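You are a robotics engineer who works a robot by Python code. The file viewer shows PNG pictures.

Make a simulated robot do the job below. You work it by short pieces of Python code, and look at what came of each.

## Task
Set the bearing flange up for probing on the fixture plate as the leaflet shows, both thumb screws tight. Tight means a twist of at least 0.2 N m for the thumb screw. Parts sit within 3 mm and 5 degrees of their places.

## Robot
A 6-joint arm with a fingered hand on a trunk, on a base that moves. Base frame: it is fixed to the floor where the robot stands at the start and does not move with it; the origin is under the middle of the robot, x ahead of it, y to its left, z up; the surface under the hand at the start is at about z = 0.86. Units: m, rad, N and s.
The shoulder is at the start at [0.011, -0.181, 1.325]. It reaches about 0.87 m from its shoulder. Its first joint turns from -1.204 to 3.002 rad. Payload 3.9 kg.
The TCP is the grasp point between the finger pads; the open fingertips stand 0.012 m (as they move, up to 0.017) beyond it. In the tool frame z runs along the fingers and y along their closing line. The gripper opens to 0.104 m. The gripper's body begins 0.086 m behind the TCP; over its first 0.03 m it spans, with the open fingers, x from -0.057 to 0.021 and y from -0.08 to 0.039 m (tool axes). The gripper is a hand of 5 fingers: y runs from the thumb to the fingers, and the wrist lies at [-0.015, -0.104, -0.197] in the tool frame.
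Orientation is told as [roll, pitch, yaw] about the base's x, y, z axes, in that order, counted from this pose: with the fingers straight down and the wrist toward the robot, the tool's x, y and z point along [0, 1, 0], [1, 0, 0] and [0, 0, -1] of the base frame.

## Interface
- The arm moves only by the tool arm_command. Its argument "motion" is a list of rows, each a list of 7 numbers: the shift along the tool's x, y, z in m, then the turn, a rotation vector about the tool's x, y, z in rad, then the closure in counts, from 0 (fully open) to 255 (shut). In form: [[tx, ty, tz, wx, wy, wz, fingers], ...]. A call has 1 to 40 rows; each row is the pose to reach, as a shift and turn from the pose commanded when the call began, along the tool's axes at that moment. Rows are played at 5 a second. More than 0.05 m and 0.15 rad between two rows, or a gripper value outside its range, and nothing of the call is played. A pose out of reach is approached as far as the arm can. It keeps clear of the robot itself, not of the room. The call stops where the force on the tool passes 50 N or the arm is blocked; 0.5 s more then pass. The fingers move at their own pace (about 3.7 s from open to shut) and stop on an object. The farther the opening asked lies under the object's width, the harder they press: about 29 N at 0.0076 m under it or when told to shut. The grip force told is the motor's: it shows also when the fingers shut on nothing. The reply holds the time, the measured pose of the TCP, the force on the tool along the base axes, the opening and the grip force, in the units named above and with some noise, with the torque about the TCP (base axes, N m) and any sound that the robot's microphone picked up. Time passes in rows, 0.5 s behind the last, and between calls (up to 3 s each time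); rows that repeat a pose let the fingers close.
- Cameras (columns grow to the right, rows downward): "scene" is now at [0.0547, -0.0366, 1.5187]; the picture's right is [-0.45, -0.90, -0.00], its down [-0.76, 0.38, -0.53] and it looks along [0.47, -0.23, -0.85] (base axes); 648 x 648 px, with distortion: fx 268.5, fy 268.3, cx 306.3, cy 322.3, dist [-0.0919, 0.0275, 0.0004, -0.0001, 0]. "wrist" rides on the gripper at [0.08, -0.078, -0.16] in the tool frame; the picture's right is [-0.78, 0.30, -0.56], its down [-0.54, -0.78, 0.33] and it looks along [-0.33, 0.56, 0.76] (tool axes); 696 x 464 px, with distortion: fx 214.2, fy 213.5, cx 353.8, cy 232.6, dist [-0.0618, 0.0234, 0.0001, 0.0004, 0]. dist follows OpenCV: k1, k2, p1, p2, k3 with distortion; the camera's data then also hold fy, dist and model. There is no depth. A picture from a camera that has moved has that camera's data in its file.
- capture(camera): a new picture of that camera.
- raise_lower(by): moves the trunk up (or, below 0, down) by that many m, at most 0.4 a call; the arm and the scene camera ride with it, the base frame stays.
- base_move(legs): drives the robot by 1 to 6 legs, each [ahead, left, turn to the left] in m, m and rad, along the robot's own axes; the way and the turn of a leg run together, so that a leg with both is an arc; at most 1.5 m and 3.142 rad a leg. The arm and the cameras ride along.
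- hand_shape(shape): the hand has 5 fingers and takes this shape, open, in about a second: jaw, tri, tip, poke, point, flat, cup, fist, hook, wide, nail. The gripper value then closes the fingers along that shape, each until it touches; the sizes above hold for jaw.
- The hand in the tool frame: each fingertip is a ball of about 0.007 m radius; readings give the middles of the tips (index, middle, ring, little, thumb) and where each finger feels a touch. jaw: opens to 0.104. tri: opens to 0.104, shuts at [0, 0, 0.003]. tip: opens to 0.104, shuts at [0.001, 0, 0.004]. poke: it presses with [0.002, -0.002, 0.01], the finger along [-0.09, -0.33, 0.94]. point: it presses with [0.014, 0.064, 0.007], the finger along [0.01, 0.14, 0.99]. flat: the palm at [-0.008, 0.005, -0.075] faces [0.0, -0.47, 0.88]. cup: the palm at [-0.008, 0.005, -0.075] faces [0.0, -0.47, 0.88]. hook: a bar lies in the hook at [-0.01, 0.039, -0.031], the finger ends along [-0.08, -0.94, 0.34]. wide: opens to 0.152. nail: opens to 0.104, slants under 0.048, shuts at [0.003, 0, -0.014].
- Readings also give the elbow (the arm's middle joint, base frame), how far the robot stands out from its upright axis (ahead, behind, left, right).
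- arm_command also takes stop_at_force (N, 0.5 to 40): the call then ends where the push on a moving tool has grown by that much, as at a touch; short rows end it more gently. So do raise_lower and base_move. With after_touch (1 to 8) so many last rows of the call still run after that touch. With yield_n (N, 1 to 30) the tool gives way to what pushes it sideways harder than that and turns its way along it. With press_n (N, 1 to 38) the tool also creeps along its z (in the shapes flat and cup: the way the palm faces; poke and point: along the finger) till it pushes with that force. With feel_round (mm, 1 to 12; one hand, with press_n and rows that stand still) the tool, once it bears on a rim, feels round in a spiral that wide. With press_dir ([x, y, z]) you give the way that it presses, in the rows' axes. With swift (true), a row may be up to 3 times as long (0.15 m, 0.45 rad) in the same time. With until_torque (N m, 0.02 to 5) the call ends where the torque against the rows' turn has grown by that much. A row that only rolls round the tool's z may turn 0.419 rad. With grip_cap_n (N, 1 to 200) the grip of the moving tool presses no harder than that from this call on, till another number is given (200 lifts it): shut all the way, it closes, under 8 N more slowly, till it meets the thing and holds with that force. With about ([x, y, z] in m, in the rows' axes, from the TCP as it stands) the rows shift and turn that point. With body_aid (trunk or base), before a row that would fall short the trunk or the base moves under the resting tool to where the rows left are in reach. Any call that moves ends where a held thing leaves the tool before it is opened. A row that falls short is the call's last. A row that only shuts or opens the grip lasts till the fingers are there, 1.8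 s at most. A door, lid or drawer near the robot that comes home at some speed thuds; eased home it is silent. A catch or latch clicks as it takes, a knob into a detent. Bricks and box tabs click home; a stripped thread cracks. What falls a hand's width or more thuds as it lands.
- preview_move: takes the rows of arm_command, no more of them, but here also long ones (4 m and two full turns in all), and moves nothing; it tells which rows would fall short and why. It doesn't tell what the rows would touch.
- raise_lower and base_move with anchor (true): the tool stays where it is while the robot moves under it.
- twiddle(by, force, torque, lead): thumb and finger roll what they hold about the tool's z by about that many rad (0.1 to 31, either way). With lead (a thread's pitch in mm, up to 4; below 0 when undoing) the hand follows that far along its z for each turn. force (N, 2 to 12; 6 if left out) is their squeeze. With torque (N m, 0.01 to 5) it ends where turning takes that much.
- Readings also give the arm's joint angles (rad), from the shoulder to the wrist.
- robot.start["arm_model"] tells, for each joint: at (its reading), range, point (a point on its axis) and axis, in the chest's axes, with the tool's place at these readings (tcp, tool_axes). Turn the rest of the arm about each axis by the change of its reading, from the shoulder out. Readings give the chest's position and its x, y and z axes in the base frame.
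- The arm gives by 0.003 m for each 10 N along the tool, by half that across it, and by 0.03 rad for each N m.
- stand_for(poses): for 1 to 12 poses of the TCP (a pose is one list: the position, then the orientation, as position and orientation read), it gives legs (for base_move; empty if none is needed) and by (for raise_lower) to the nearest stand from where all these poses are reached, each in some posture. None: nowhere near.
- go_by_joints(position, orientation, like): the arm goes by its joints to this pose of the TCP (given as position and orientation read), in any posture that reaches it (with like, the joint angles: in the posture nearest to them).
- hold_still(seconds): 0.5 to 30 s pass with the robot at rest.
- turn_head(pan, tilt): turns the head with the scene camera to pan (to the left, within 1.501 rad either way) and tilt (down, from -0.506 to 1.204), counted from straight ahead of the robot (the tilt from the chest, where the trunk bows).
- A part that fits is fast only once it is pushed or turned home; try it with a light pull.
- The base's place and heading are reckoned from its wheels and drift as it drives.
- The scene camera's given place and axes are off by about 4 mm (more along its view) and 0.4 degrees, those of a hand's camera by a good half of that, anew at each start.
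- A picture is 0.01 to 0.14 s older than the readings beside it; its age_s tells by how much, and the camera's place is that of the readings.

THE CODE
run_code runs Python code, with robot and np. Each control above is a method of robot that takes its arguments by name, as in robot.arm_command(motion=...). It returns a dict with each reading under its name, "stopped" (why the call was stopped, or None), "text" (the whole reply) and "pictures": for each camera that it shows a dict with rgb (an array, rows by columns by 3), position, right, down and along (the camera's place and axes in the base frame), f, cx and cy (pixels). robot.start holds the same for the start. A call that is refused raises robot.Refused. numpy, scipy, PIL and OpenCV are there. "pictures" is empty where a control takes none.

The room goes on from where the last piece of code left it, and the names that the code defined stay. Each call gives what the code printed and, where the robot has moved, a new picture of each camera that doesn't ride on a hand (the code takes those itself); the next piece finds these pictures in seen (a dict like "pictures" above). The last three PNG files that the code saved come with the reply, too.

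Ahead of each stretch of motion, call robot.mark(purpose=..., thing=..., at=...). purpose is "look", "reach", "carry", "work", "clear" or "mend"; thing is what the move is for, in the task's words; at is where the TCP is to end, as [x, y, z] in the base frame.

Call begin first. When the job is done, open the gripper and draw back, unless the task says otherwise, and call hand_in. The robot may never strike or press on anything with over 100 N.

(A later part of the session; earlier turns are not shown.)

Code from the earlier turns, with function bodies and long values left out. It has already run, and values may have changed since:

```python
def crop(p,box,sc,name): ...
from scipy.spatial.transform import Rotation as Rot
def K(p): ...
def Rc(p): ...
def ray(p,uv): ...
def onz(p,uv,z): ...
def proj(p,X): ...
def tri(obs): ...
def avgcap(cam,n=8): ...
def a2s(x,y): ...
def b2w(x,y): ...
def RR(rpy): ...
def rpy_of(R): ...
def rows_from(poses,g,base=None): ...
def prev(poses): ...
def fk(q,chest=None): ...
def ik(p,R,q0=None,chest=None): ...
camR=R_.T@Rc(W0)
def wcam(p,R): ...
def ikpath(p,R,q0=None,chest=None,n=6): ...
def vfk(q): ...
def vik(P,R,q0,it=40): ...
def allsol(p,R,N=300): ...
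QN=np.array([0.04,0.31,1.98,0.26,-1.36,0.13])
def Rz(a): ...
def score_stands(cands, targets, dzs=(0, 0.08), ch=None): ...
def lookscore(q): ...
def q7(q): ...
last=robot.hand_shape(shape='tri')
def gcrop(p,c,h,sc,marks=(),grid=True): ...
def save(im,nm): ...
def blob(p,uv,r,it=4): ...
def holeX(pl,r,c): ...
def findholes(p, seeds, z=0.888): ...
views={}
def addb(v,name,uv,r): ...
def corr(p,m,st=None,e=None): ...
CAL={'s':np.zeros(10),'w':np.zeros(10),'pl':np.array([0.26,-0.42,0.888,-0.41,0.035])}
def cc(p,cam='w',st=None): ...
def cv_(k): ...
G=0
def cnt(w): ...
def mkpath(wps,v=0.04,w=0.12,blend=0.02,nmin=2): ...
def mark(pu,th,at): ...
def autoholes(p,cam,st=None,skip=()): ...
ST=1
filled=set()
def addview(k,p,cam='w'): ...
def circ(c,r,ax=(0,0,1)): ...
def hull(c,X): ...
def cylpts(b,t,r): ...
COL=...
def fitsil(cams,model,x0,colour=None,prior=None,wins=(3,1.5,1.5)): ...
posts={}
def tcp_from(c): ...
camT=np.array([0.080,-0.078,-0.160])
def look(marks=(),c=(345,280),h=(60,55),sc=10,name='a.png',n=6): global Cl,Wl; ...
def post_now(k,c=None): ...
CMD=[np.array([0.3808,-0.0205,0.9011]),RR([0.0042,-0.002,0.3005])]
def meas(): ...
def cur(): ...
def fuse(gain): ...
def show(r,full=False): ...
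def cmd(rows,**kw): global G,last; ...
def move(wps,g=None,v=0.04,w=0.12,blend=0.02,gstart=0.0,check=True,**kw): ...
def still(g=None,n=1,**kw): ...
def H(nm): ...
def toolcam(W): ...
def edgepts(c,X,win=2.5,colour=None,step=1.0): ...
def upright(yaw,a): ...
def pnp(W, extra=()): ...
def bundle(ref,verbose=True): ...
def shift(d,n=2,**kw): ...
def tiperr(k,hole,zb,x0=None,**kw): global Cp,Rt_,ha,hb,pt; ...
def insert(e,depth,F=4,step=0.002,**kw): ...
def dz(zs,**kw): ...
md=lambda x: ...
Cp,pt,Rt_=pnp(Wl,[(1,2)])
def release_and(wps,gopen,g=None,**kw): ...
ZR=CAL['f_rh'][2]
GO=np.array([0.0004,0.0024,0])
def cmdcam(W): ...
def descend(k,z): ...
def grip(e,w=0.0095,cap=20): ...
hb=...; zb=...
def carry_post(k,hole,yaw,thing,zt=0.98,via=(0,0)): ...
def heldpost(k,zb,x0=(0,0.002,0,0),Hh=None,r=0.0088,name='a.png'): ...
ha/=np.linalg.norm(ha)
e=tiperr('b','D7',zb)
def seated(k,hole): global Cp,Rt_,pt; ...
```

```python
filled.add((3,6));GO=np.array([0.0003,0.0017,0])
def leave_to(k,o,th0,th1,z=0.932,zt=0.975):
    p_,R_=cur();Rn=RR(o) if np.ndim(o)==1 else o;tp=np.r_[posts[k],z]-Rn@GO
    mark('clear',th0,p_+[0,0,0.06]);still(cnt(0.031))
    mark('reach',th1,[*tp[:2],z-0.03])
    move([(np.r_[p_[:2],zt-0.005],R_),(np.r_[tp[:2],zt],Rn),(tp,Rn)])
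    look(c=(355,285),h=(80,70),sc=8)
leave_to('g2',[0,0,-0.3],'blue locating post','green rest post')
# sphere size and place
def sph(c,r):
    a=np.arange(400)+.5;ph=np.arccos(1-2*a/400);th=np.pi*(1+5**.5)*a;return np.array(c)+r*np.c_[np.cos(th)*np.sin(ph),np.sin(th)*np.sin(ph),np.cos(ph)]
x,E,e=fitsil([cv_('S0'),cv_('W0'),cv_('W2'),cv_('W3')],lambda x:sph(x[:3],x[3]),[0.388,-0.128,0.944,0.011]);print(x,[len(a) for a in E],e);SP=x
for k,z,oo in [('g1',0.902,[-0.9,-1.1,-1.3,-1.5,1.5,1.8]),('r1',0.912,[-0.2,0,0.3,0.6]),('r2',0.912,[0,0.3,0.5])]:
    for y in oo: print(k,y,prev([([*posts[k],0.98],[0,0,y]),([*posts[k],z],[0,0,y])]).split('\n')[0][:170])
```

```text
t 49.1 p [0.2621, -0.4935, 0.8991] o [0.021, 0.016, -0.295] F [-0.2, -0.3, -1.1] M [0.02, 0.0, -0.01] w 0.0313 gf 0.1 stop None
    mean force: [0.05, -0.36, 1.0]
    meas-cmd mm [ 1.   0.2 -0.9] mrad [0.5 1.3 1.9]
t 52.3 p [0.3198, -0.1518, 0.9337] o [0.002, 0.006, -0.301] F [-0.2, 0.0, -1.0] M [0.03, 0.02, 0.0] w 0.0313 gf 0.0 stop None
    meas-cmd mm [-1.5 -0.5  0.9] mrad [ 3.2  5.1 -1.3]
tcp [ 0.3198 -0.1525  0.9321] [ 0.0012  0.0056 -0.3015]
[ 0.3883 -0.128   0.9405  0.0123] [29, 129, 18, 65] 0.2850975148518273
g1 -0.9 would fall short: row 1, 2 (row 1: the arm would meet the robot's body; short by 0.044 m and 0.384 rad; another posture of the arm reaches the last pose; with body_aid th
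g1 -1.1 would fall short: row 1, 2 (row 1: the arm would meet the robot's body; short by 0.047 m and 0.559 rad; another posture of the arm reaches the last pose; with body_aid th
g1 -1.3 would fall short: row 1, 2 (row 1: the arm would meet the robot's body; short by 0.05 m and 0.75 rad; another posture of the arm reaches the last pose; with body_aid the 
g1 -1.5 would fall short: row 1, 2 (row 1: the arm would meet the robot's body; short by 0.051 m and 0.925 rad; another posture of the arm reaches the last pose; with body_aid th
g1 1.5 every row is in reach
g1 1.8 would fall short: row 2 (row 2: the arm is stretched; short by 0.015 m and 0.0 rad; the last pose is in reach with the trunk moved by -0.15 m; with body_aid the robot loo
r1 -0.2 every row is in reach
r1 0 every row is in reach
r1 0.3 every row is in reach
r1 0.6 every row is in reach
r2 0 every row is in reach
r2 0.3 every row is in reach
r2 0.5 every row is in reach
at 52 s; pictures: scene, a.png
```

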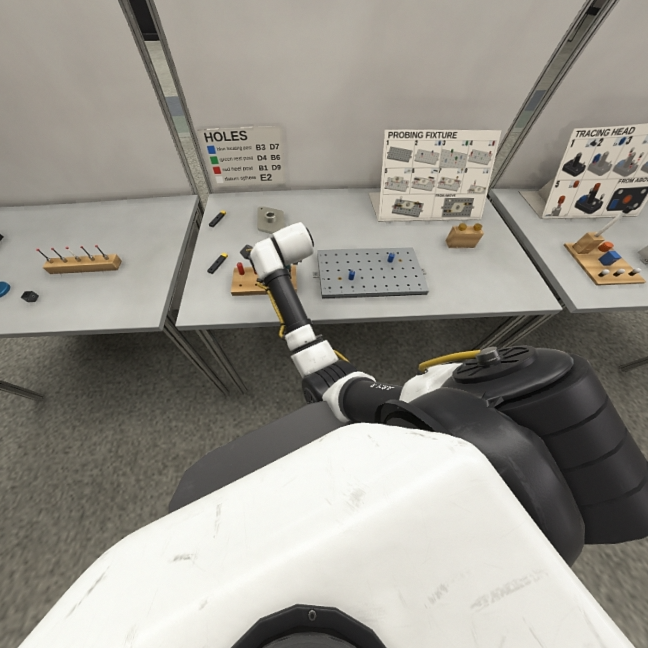

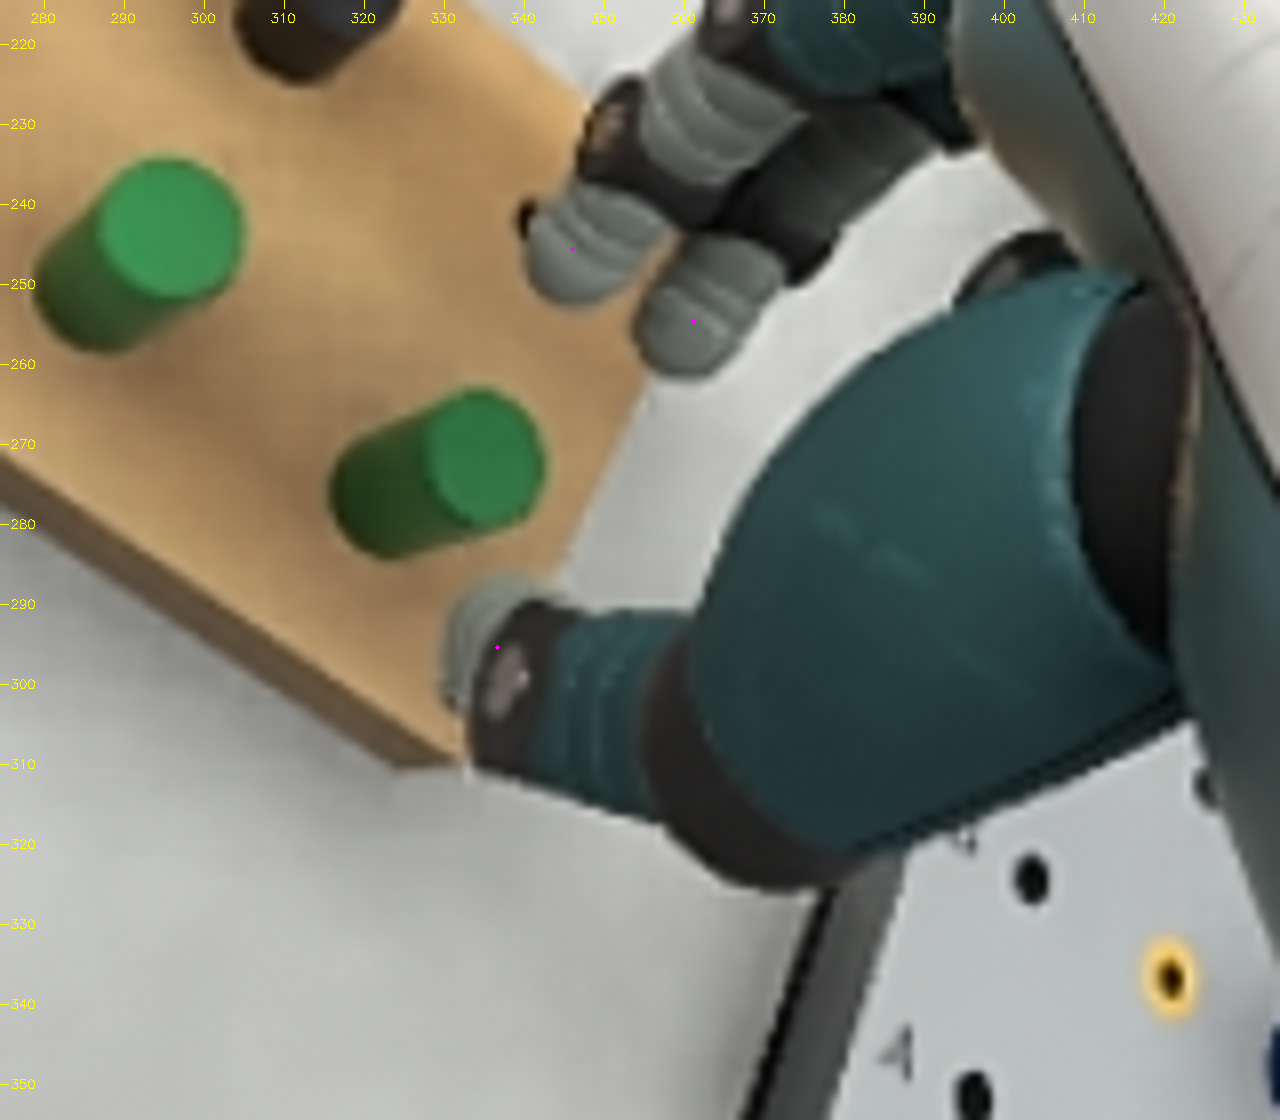

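```python
addview('W6',Wl)
e=descend('g2',0.9015)
assert not last['stopped'] and np.abs(e).max()<0.003
grip(e,0.0085);look();zb=CMD[0][2]-ZR;hb,ha=heldpost('g',zb,(0,0.002,0,0),name='b.png')
assert last['grip_force']>4 and ha[2]>0.995
carry_post('g','B6',-0.3,'green rest post',zt=0.975)
e=tiperr('g','B6',zb)
```

```text
W6 7 holes
g2 [ 0.3237 -0.1519] 77 0.11
e [-0.0011 -0.0001  0.0307]
t 54.3 p [0.3215, -0.151, 0.9025] o [0.002, 0.006, -0.301] F [0.1, 0.9, 0.1] M [0.05, 0.02, -0.02] w 0.0313 gf 0.0 stop None
    meas-cmd mm [-0.7 -0.2  0.3] mrad [ 3.3  4.  -1.8]
tcp [ 0.3212 -0.1527  0.9011] [ 0.0028  0.0065 -0.3031]
g2 [ 0.3227 -0.1516] 84 0.19
e tool [-0.0001  0.001  -0.0001]
t 55.9 p [0.321, -0.1513, 0.9029] o [0.002, 0.004, -0.301] F [1.2, -1.3, -0.3] M [-0.02, -0.02, 0.0] w 0.015 gf 19.5 stop None
    mean force: [0.79, -0.37, -0.02]
    touch: [[0.0064, 0.0109, 0.0035], [-0.0067, 0.0095, 0.0048], -, -, [0.0007, -0.0051, 0.0015]]
    meas-cmd mm [0.1 0.1 0.3] mrad [ 2.5  0.8 -0.9]
tcp [ 0.3212 -0.1513  0.9008] [ 0.0041  0.0043 -0.3023]
held base [0.0003 0.0014 0.0209] axis [-0.0369 -0.0781  0.9963] 55 0.16
t 59.1 p [0.2088, -0.436, 0.9184] o [0.04, -0.083, -0.3] F [0.2, -0.1, 0.2] M [0.0, 0.01, 0.01] w 0.0151 gf 14.0 stop None
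    touch: [[0.0059, 0.0091, 0.0035], [-0.0042, 0.007, 0.0039], -, -, [-0.0005, -0.0066, 0.0026]]
    meas-cmd mm [-0.1 -1.3 -1.9] mrad [ 1.  -4.8  0.2]
tcp [ 0.2091 -0.4354  0.9187] [ 0.0388 -0.0821 -0.3029]
held base [0.0013 0.0008 0.0209] axis [ 0.0101 -0.0214  0.9997] 59 0.11
pnp n 30 rms 0.05 e [ 0.0005 -0.0018  0.0008  0.0012  0.0006  0.0025] tcp [ 0.2097 -0.4369  0.9193] [ 0.0399 -0.0812 -0.3005] tcp-cmd mm [ 0.7 -2.1 -0.6]
tip err mm [ 1.1869 -0.9743  7.9436] [ 0.0718  0.03   -0.997 ]
at 59 s; pictures: scene, b.png, a.png
```

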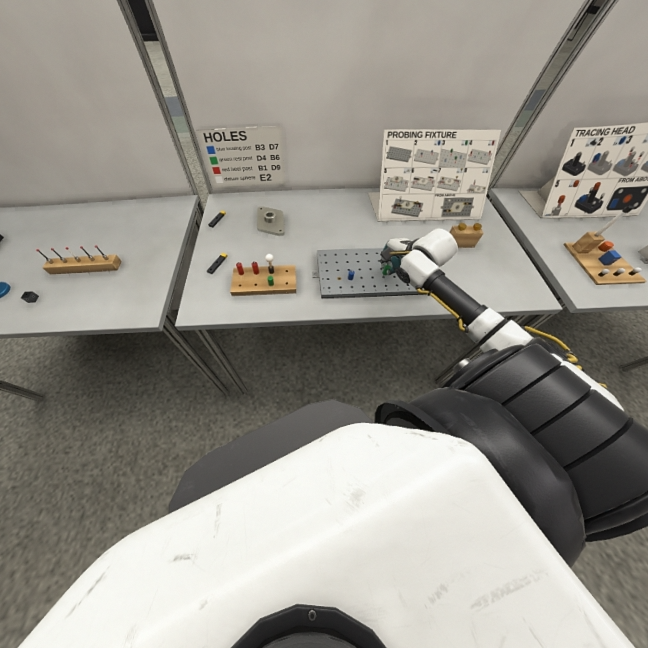

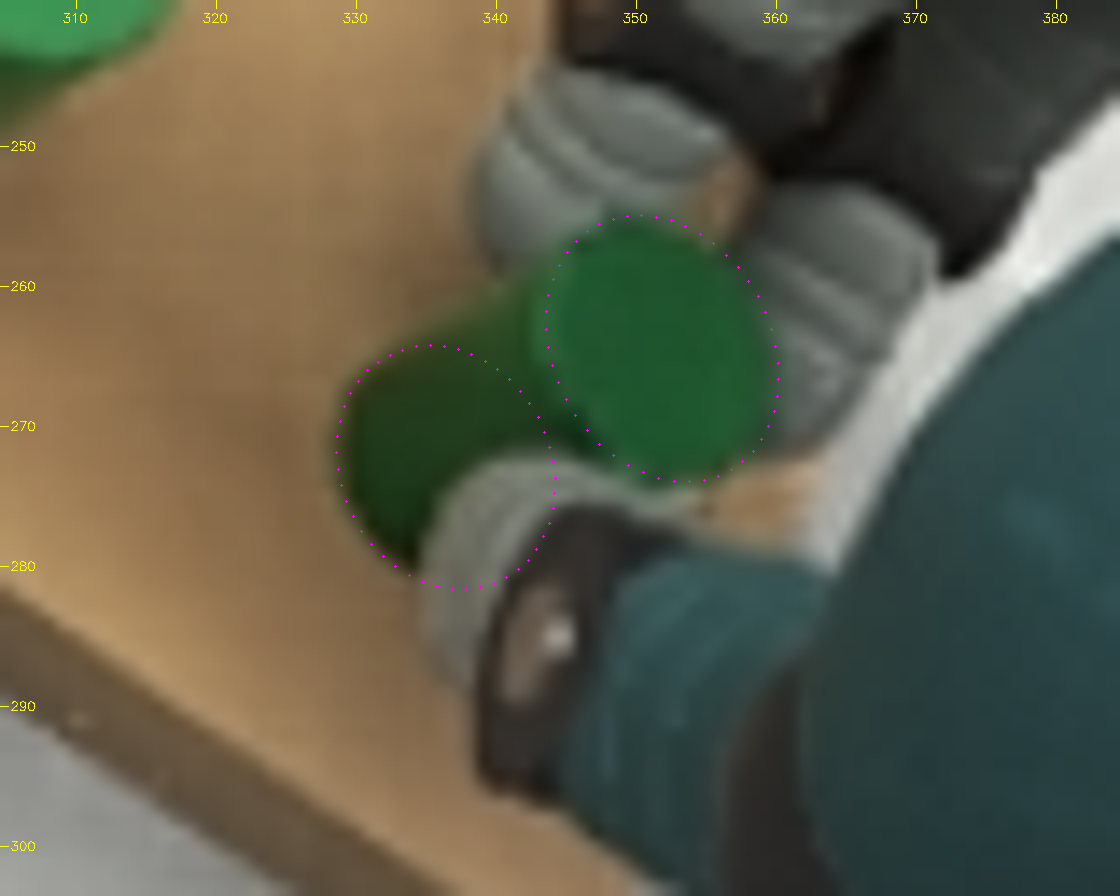

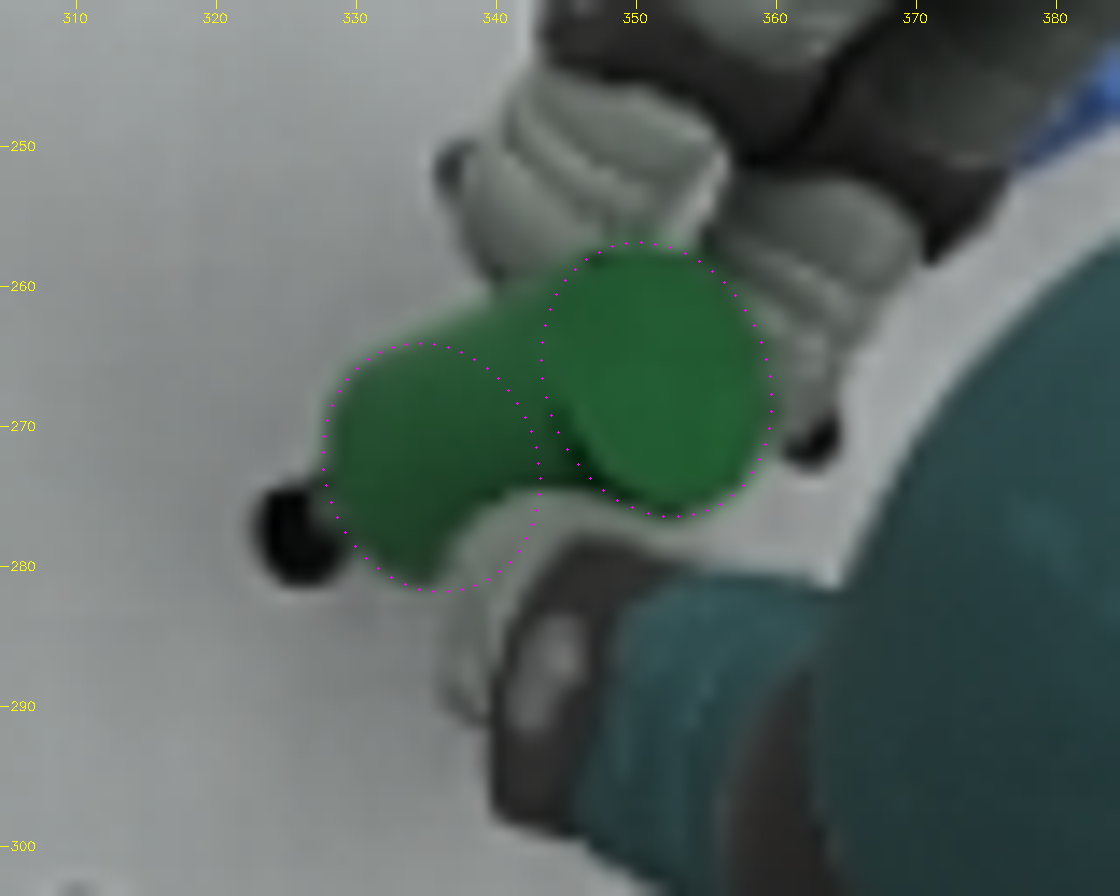

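```python
addview('W7',Wl)
def insert2(e,tip,axw,depth,F=4,step=0.003,**kw):
    # tip: point in tool frame; axw: present world direction of the axis (should be straight down)
    ax=np.cross(axw,[0,0,-1.]);dR=Rot.from_rotvec(ax if np.linalg.norm(ax)>0.02 else ax*0).as_matrix()
    p_,R_=cur();Rn=dR@R_;p1=p_+R_@tip-Rn@tip-[e[0],e[1],0];n=int(np.ceil(depth/step))
    return cmd(rows_from([(p1-[0,0,depth*i/n],Rn) for i in range(n+1)],G),stop_at_force=F,**kw)
insert2(e,hb+0.01*ha,Rt_@ha,e[2]+0.013);b=seated('g','B6')
```

```text
W7 30 holes
t 61.5 p [0.2102, -0.4329, 0.9012] o [-0.014, -0.024, -0.297] F [-0.1, -0.4, 0.2] M [-0.01, 0.01, 0.02] w 0.015 gf 18.7 stop stopped in row 8: the force on the tool changed by as much as was asked; the commanded pose now lies on the row's line, as far along as the tool got
    touch: [[0.0061, 0.0098, 0.003], [-0.005, 0.0081, 0.0052], -, -, [-0.0001, -0.0061, 0.002]]
    stopped in row 8: the force on the tool changed by as much as was asked; the commanded pose now lies on the row's line, as far along as the tool got
    meas-cmd mm [-0.1  0.   2. ] mrad [-2.  -2.9  1.1]
tcp [ 0.2097 -0.4328  0.9011] [-0.0128 -0.0221 -0.2988]
pnp n 29 rms 0.05 e [-0.0002 -0.0016  0.0004  0.0011 -0.0029  0.0016] tcp [ 0.2101 -0.4341  0.9016] [-0.0109 -0.0244 -0.2972] tcp-cmd mm [ 0.2 -1.3  0.4]
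base mm [-0.5221  0.8475  0.0035]
fit [-0.5772  0.0787  0.3764  0.3161] 0.2311080882546971
at 62 s; pictures: scene, a.png
```

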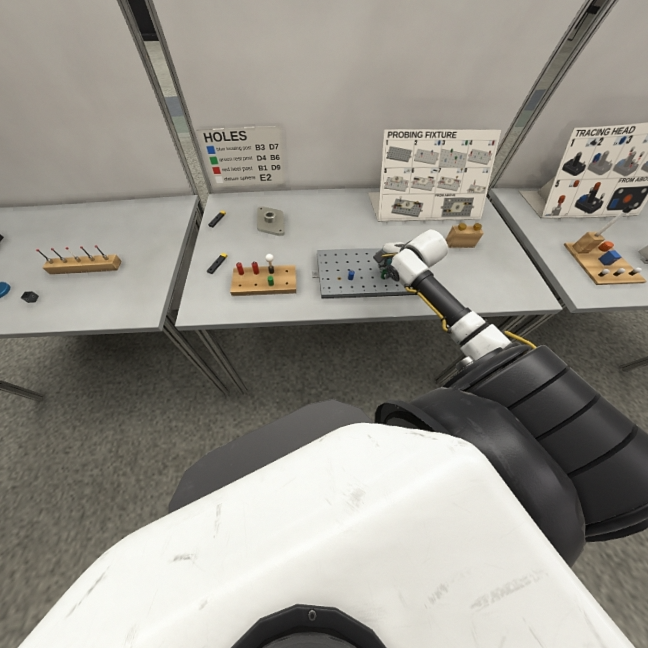

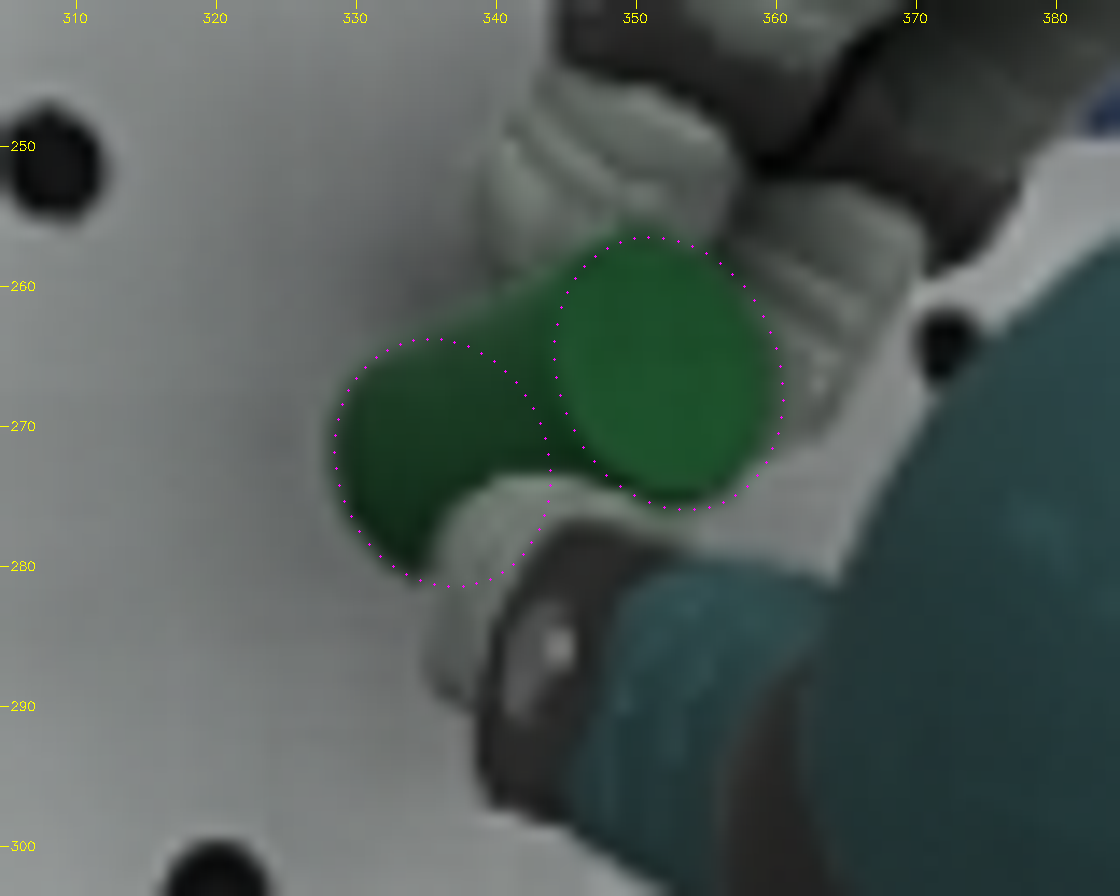

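```python
filled.add((1,5))
CAPS=[((9,22.5,4),(9,34,-7),7.5),((9,34,-7),(9,44.5,-27),8),((9,44.5,-27),(9,24,-78),9),((-9,22.5,4),(-9,35,-8),7.5),((-9,35,-8),(-9,46,-30),8),((-9,46,-30),(-9,26,-78),9),
((0,-22.5,3),(0,-31,-14),8.5),((0,-31,-14),(0,-40,-48),10),((0,-40,-52),(0,-35,-95),16),((-27,27,-40),(-26,2,-42),8.5),((-26,2,-42),(-25,-6,-56),7.5),((-27,27,-40),(-27,24,-78),9),((-45,20,-48),(-40,0,-50),8.5),((-40,0,-50),(-36,-8,-63),7.5),((-45,20,-48),(-46,15,-82),9),((10,20,-85),(-45,12,-88),14)]
def clear(p,R,X,r):
    x=(np.array(X).reshape(-1,3)-p)@R*1000;out=[]
    for a,b,rr in CAPS:
        a=np.array(a,float);b=np.array(b,float);t=np.clip((x-a)@(b-a)/((b-a)@(b-a)),0,1);out.append(np.linalg.norm(x-a-t[:,None]*(b-a),axis=1).min()-rr-r*1000)
    return min(out)
CHn=np.array(last['chest position'])
for yaw in (-0.9,-1.0,-1.1,-1.2,-1.3):
  for lean in (0,0.12,0.2):
    R=RR([0,0,yaw])@Rot.from_rotvec([0,lean,0]).as_matrix();p=np.r_[posts['g1'],0.9025]-R@GO
    q,e_,s=vik(np.array([p-CHn,p-CHn+[0,0,0.07]]),np.array([R,R]),QN+np.array([0,0,0,0.5,0,-0.7])*yaw)
    print(yaw,lean,'clear',round(clear(p,R,SP[:3]-np.outer(np.linspace(0,0.06,13),[0,0,1]),SP[3]),1),q[:,1].round(2),e_.round(3),s.round(3))
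for dx,dy in [(0,0),(0,0.04),(0.03,0.05),(0.05,0.07),(0.05,0.1)]:
    for y in (-0.6,-0.3,0):
        q,e_,s=vik(np.array([H('D9')+[0,0,0.031],H('D9')+[0,0,0.1]])-CHn-[dx,dy,0],np.array([RR([0,0,y])]*2),QN);print(dx,dy,y,q[0].round(2),e_.round(3),s.round(3))
```

```text
-0.9 0 clear -6.0 [-0.29 -0.31] [0. 0.] [0.112 0.125]
-0.9 0.12 clear -2.7 [-0.28 -0.31] [0. 0.] [0.121 0.134]
-0.9 0.2 clear -0.5 [-0.27 -0.3 ] [0. 0.] [0.123 0.137]
-1.0 0 clear -1.8 [-0.29 -0.32] [0. 0.] [0.108 0.121]
-1.0 0.12 clear 1.5 [-0.29 -0.32] [0. 0.] [0.118 0.131]
-1.0 0.2 clear 2.9 [-0.28 -0.31] [0. 0.] [0.121 0.135]
-1.1 0 clear 2.3 [-0.29 -0.32] [0. 0.] [0.102 0.115]
-1.1 0.12 clear 5.1 [-0.29 -0.32] [0. 0.] [0.114 0.126]
-1.1 0.2 clear 5.7 [-0.29 -0.32] [0. 0.] [0.118 0.132]
-1.2 0 clear 6.1 [-0.29 -0.32] [0. 0.] [0.096 0.11 ]
-1.2 0.12 clear 8.1 [-0.3  -0.33] [0. 0.] [0.109 0.122]
-1.2 0.2 clear 8.7 [-0.3  -0.33] [0. 0.] [0.115 0.128]
-1.3 0 clear 10.0 [-0.29 -0.32] [0. 0.] [0.088 0.103]
-1.3 0.12 clear 11.3 [-0.3  -0.33] [0. 0.] [0.103 0.116]
-1.3 0.2 clear 11.8 [-0.31 -0.34] [0. 0.] [0.11  0.123]
0 0 -0.6 [ 0.29  0.78  1.18  0.51 -0.98  0.4 ] [0. 0.] [0.08  0.074]
0 0 -0.3 [ 0.32  0.84  1.13  0.81 -0.94 -0.03] [0. 0.] [0.068 0.066]
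0 0 0 [ 0.43  0.86  0.97  1.07 -1.01 -0.53] [0. 0.] [0.053 0.058]
0 0.04 -0.6 [ 0.43  0.79  0.97  0.57 -0.92  0.23] [0. 0.] [0.063 0.066]
0 0.04 -0.3 [ 0.5   0.84  0.86  0.87 -0.92 -0.26] [0. 0.] [0.048 0.057]
0 0.04 0 [ 0.84  0.82  0.4   1.02 -1.01 -0.92] [0.001 0.   ] [0.004 0.04 ]
0.03 0.05 -0.6 [ 0.27  0.88  1.08  0.66 -0.9   0.29] [0. 0.] [0.065 0.06 ]
0.03 0.05 -0.3 [ 0.34  0.92  0.98  0.98 -0.89 -0.2 ] [0. 0.] [0.052 0.053]
0.03 0.05 0 [ 0.57  0.91  0.69  1.17 -1.03 -0.79] [0. 0.] [0.028 0.043]
0.05 0.07 -0.6 [ 0.23  0.93  1.06  0.75 -0.86  0.26] [0. 0.] [0.059 0.052]
0.05 0.07 -0.3 [ 0.31  0.96  0.94  1.07 -0.87 -0.27] [0. 0.] [0.047 0.047]
0.05 0.07 0 [ 0.65  0.93  0.54  1.2  -1.04 -0.92] [0. 0.] [0.014 0.037]
0.05 0.1 -0.6 [ 0.41  0.91  0.83  0.79 -0.84  0.05] [0. 0.] [0.044 0.049]
0.05 0.1 -0.3 [ 0.64  0.92  0.54  1.04 -0.9  -0.59] [0. 0.] [0.016 0.038]
0.05 0.1 0 [ 0.54  0.93  0.69  1.28 -1.13 -0.88] [0.077 0.028] [0.026 0.021]
at 62 s; pictures: none, as the robot has not moved
```

```python
Rg=RR([0,0,-1.27])@Rot.from_rotvec([0,0.03,0]).as_matrix()
for d in ([0.03,0.05,0],[0.03,0.065,0],[0.03,0.08,0]):
    p=np.r_[posts['g1'],0.902]-d
    print(d,robot.preview_move(motion=rows_from([(CMD[0]+[0,0,0.07],CMD[1]),(p+[0,0,0.075],Rg),(p,Rg)],0))['text'].split('\n')[0][:150])
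    p=H('D9')+[0,0,0.03]-d
    print(d,prev([(p+[0,0,0.07],[0,0,-0.55]),(p,[0,0,-0.55])]).split('\n')[0][:150])
```

```text
[0.03, 0.05, 0] would fall short: row 3 (row 3: the arm would meet the robot's body; short by 0.066 m and 0.0 rad; another posture of the arm reaches the last pose; w
[0.03, 0.05, 0] every row is in reach
[0.03, 0.065, 0] every row is in reach
[0.03, 0.065, 0] every row is in reach
[0.03, 0.08, 0] every row is in reach
[0.03, 0.08, 0] every row is in reach
at 62 s; pictures: scene
```

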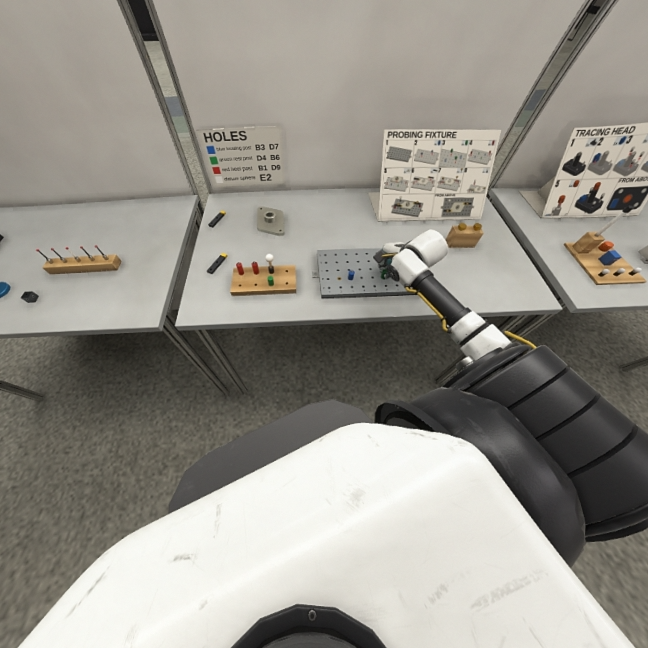

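```python
import time
def reloc(tag):
    global ST,SP,ZR
    old=ST;ST+=1;CMD[0],CMD[1]=meas()
    Wn,_=avgcap('wrist',5);Sn,_=avgcap('scene',5);addview('W'+tag,Wn);addview('S'+tag,Sn,'s')
    for k in ('W'+tag,'S'+tag):
        if len(views[k]['h'])<4: views.pop(k)
    t=time.time();pl0=CAL['pl'].copy();bundle(ST,False);pl1=CAL['pl'];print('dt',time.time()-t,'plate change',pl1-pl0)
    tr=lambda X:Rz(pl1[3]-pl0[3])@(np.array(X)-pl0[:3])+pl1[:3]
    for k in posts: posts[k]=tr([*posts[k],0.88])[:2]
    SP[:3]=tr(SP[:3]);ZR=CAL['f_rh'][2];return Wn,Sn
def base(legs):
    global last
    last=robot.base_move(legs=legs);show(last);print(last['robot x, y, heading'],last['chest position'],last['chest axes'][0]);CMD[0],CMD[1]=meas()
p_,R_=cur();mark('clear','green rest post',p_+[0,0,0.07]);release_and([(p_+[0,0,0.07],R_)],cnt(0.031))
mark('reach','green rest post',[*posts['g1'],0.902]);base([[0.035,0.072,0]]);reloc('8')
tp=np.r_[posts['g1'],0.945]-Rg@GO
move([(np.r_[tp[:2],0.98],Rg),(tp,Rg)]);look(c=(345,260),h=(80,70),sc=8,marks=[sph(SP[:3],SP[3])])
```

```text
t 63.7 p [0.2095, -0.4337, 0.972] o [-0.014, -0.024, -0.297] F [-0.7, -0.1, -0.2] M [-0.02, 0.01, -0.05] w 0.0318 gf 0.0 stop None
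    meas-cmd mm [-0.3 -0.6  0.4] mrad [-1.  -1.2  0.4]
t 65.5 p [0.2457, -0.361, 0.9728] o [-0.014, -0.024, -0.297] F [-0.5, -1.2, 0.3] M [0.02, 0.02, -0.01] w 0.0318 gf 0.1 stop None
[-0.2029, 0.1363, 0.001] [-0.2291, 0.1319, 1.3245] [1.0, 0.0017, -0.0035]
W8 26 holes
S8 25 holes
w [ 0.0013  0.0014 -0.0019  0.0004 -0.0007 -0.0016 -0.0004 -0.8371 -0.5118 -0.0001] +- [0.0004 0.0004 0.002  0.0015 0.0019 0.0013 0.002  0.3656 0.2837 0.0006]
pl [ 0.2582 -0.416   0.8806 -0.4077  0.035 ] +- [0.001  0.0012 0.0018 0.002  0.    ]
W8 26 rms 0.06 [-0.0004 -0.0004  0.0005 -0.0007  0.0005 -0.001 ]
S8 25 rms 0.08 [-0.0002 -0.0003  0.0001 -0.0002 -0.     -0.001 ]
tool [[0.22, -0.09], [-1.47, 0.09], [-1.6, -0.05], [-0.01, 0.0]]
dt 0.46767091751098633 plate change [ 0.      0.0001 -0.     -0.0005 -0.    ]
t 68.1 p [0.3429, -0.1057, 0.9438] o [0.03, 0.003, -1.271] F [0.5, 0.1, 0.7] M [0.01, -0.02, -0.02] w 0.0318 gf 0.0 stop None
    meas-cmd mm [ 1.2  1.  -1.2] mrad [ 2.3  1.5 -2. ]
tcp [ 0.3422 -0.1049  0.9437] [ 0.0284  0.0023 -1.2731]
at 68 s; pictures: scene, a.png
```

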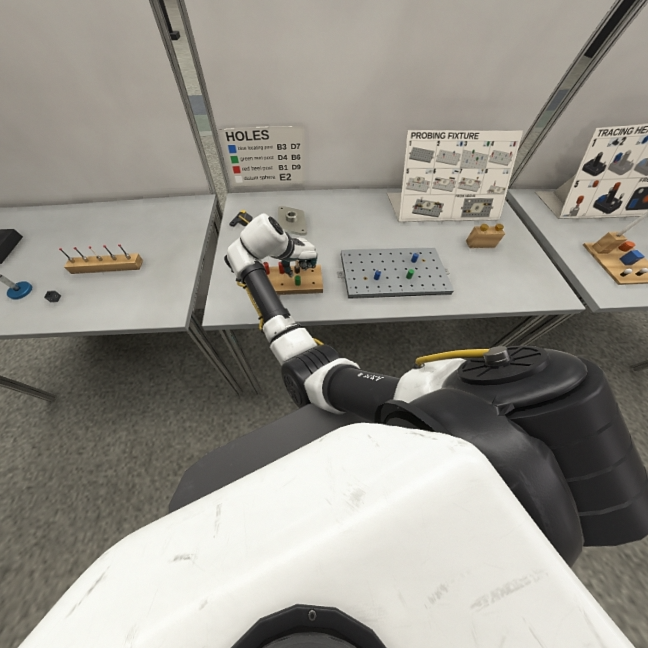

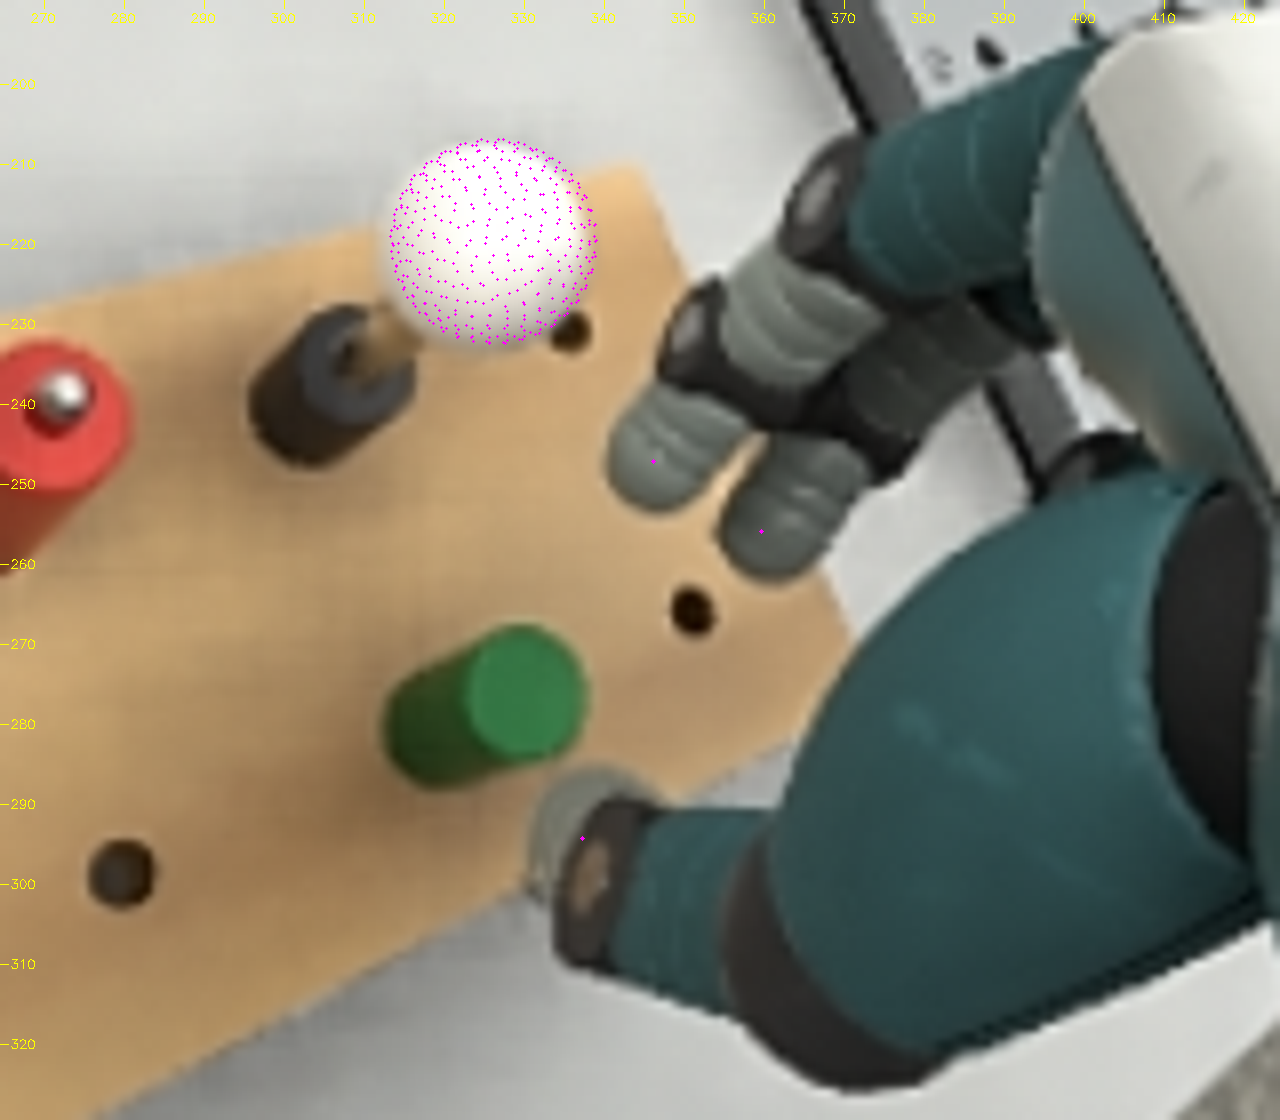

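```python
addview('W9',Wl);addb('W9','rh',(335.5,231),3.5);views['W9']['f'].pop('rh')
GO=np.array([0.0003,0.0021,0])
e=descend('g1',0.9018)
assert not last['stopped'] and np.abs(e).max()<0.003
grip(e,0.009);look();zb=CMD[0][2]-ZR;hb,ha=heldpost('g',zb,(0,0.002,0,0),name='b.png')
assert last['grip_force']>4 and ha[2]>0.993
ha=ha*[0.5,0.5,1];ha/=np.linalg.norm(ha)
carry_post('g','D4',-0.6,'green rest post',zt=0.985,via=(-0.005,0))
e=tiperr('g','D4',zb)
```

```text
W9 19 holes
g1 [ 0.3417 -0.1078] 67 0.11
e [ 0.0008 -0.0003  0.0429]
t 70.4 p [0.3415, -0.1063, 0.9021] o [0.03, 0.003, -1.271] F [0.7, -0.7, 0.1] M [0.02, -0.01, 0.0] w 0.0318 gf 0.0 stop None
    meas-cmd mm [ 0.2 -0.5 -0.3] mrad [ 2.4  1.1 -2.2]
tcp [ 0.3406 -0.1063  0.901 ] [ 0.029   0.0036 -1.2744]
g1 [ 0.3427 -0.1066] 87 0.12
e tool [-0.0012  0.0009  0.    ]
t 73.1 p [0.3431, -0.1036, 0.902] o [0.03, 0.003, -1.271] F [-1.3, -1.2, -0.3] M [-0.06, 0.0, -0.02] w 0.0145 gf 13.3 stop None
    mean force: [-0.03, -0.54, 0.22]
    touch: [[0.0056, 0.0096, 0.0029], [-0.0056, 0.0083, 0.0043], -, -, [0.0006, -0.006, 0.0026]]
    meas-cmd mm [ 0.9  1.1 -0.5] mrad [ 0.9  0.8 -0.9]
tcp [ 0.3422 -0.1037  0.9004] [ 0.0286  0.0019 -1.273 ]
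held base [-0.0014  0.0021  0.0212] axis [-0.0749 -0.013   0.9971] 52 0.14
t 76.3 p [0.3041, -0.3954, 0.9203] o [0.041, -0.005, -0.598] F [0.1, 0.9, -1.1] M [-0.02, 0.02, 0.0] w 0.0129 gf 14.0 stop None
    touch: [[0.0058, 0.0097, 0.0031], [-0.0066, 0.0078, 0.0038], -, -, [0.0003, -0.0057, 0.0019]]
    meas-cmd mm [ 0.9  1.  -0.4] mrad [1.6 0.4 1.6]
tcp [ 0.303  -0.3945  0.9206] [ 0.0362 -0.0055 -0.5991]
held base [-0.0006  0.0015  0.0212] axis [-0.0356 -0.0602  0.9975] 51 0.12
pnp n 19 rms 0.05 e [-0.0011 -0.0028  0.0004  0.0006 -0.0015 -0.0024] tcp [ 0.3019 -0.3973  0.9211] [ 0.0375 -0.0064 -0.6015] tcp-cmd mm [-1.  -1.6  0.3]
tip err mm [-1.2607  0.0156  9.236 ] [-0.0434  0.0321 -0.9985]
at 76 s; pictures: scene, b.png, a.png
```

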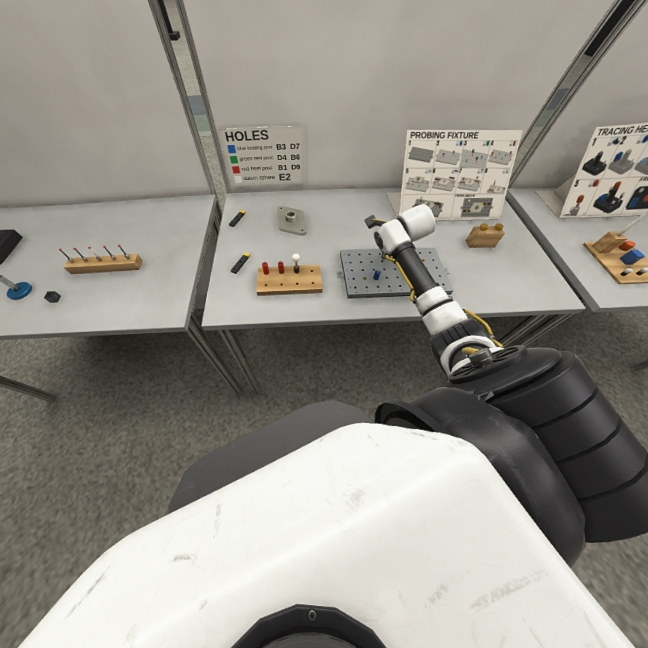

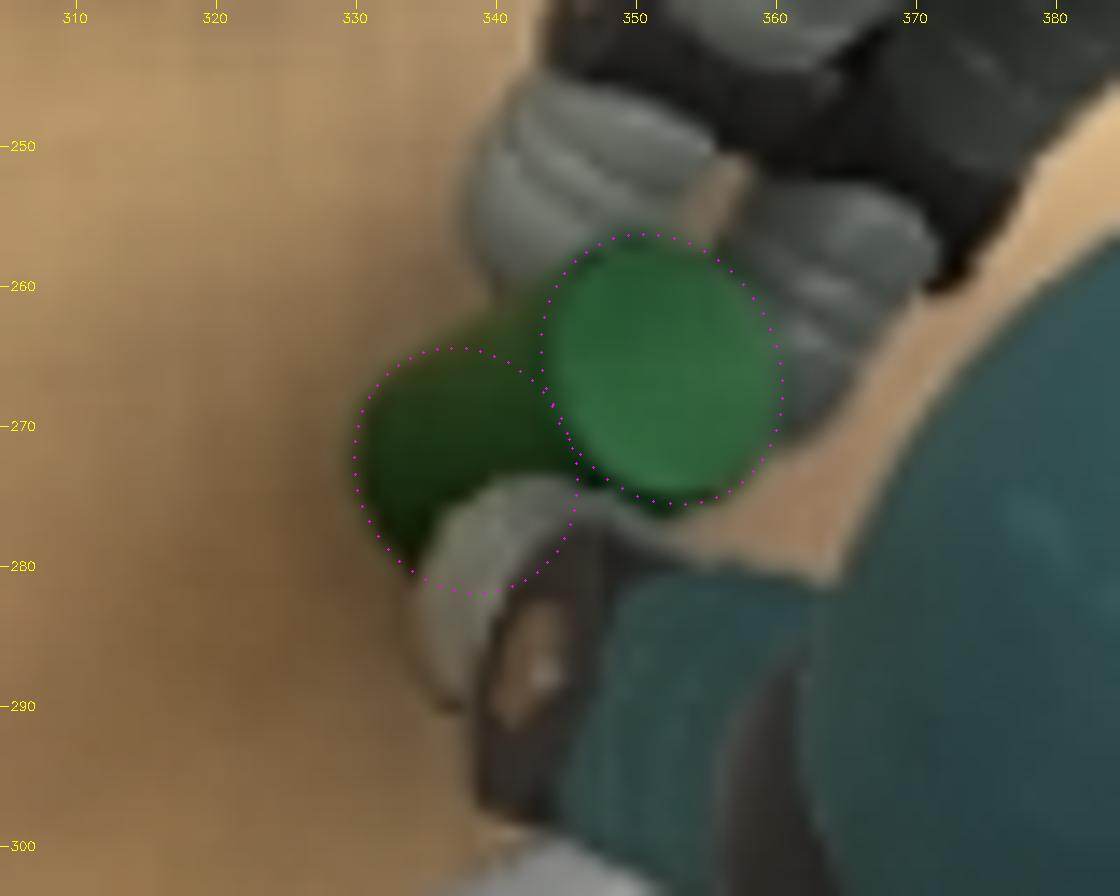

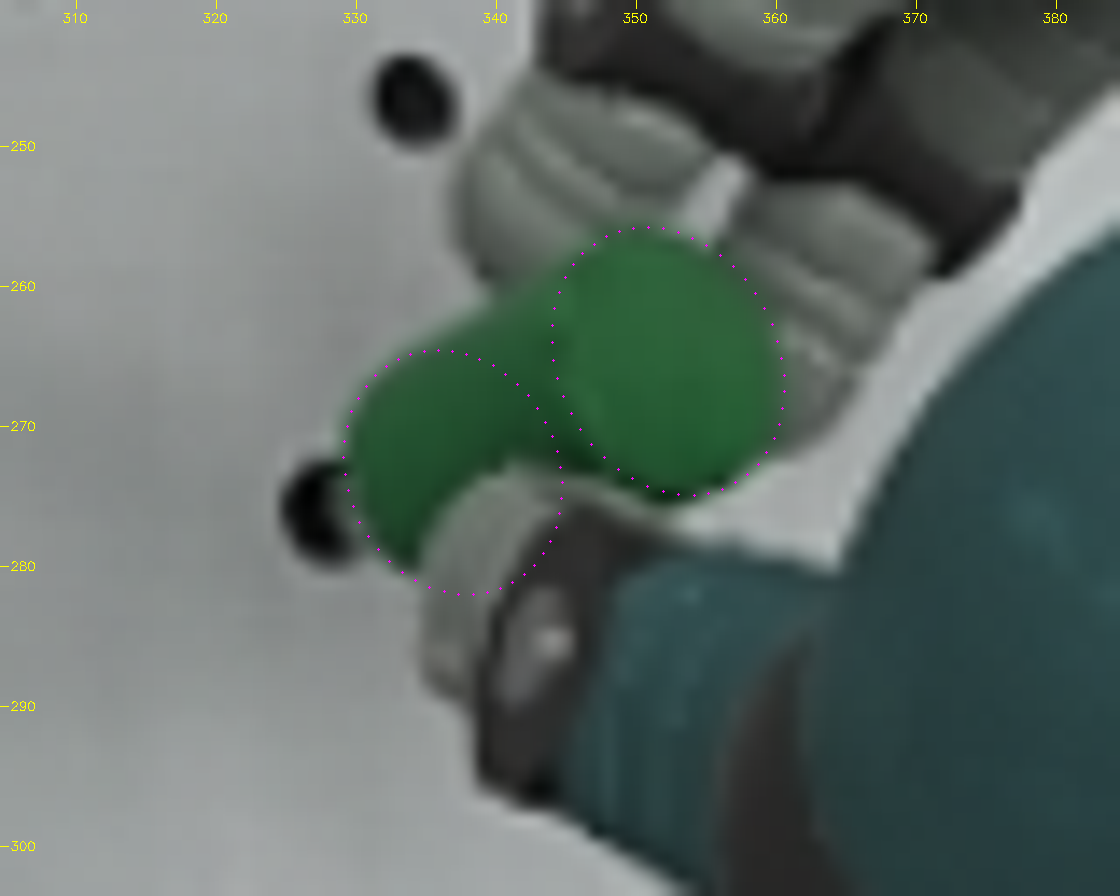

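```python
addview('W10',Wl)
insert2(e,hb+0.01*ha,Rt_@ha,e[2]+0.013);b=seated('g','D4')
for k in('r1','r2'):
  for y in (-0.2,0,0.1,0.2,0.3,0.4,0.5):
    R=RR([0,0,y]);print(k,y,round(clear(np.r_[posts[k],0.9125]-R@GO,R,SP[:3]-np.outer(np.linspace(0,0.06,13),[0,0,1]),SP[3]),1))
```

```text
W10 19 holes
t 78.4 p [0.3034, -0.3943, 0.9] o [0.037, -0.061, -0.599] F [-0.6, -2.0, 2.1] M [-0.02, 0.02, -0.03] w 0.0128 gf 14.7 stop None
    touch: [[0.0061, 0.0102, 0.0033], [-0.0058, 0.0086, 0.0058], -, -, [-0.0011, -0.0072, 0.002]]
    meas-cmd mm [0.2 0.5 1.9] mrad [-0.1  0.1 -0.7]
tcp [ 0.3027 -0.3942  0.9007] [ 0.0343 -0.0592 -0.6016]
pnp n 22 rms 0.05 e [-0.0009 -0.0017  0.0002  0.0001 -0.0023  0.0003] tcp [ 0.3022 -0.3959  0.901 ] [ 0.0357 -0.061  -0.6014] tcp-cmd mm [-0.7 -1.3  2.1]
base mm [ 0.4214  0.433  -0.67  ]
fit [-0.1704  0.1662  0.3469  0.1655] 0.205859126502844
r1 -0.2 39.6
r1 0 42.7
r1 0.1 45.0
r1 0.2 47.8
r1 0.3 50.8
r1 0.4 47.1
r1 0.5 43.5
r2 -0.2 3.6
r2 0 7.2
r2 0.1 9.8
r2 0.2 12.7
r2 0.3 14.3
r2 0.4 10.9
r2 0.5 7.3
at 78 s; pictures: scene, a.png
```

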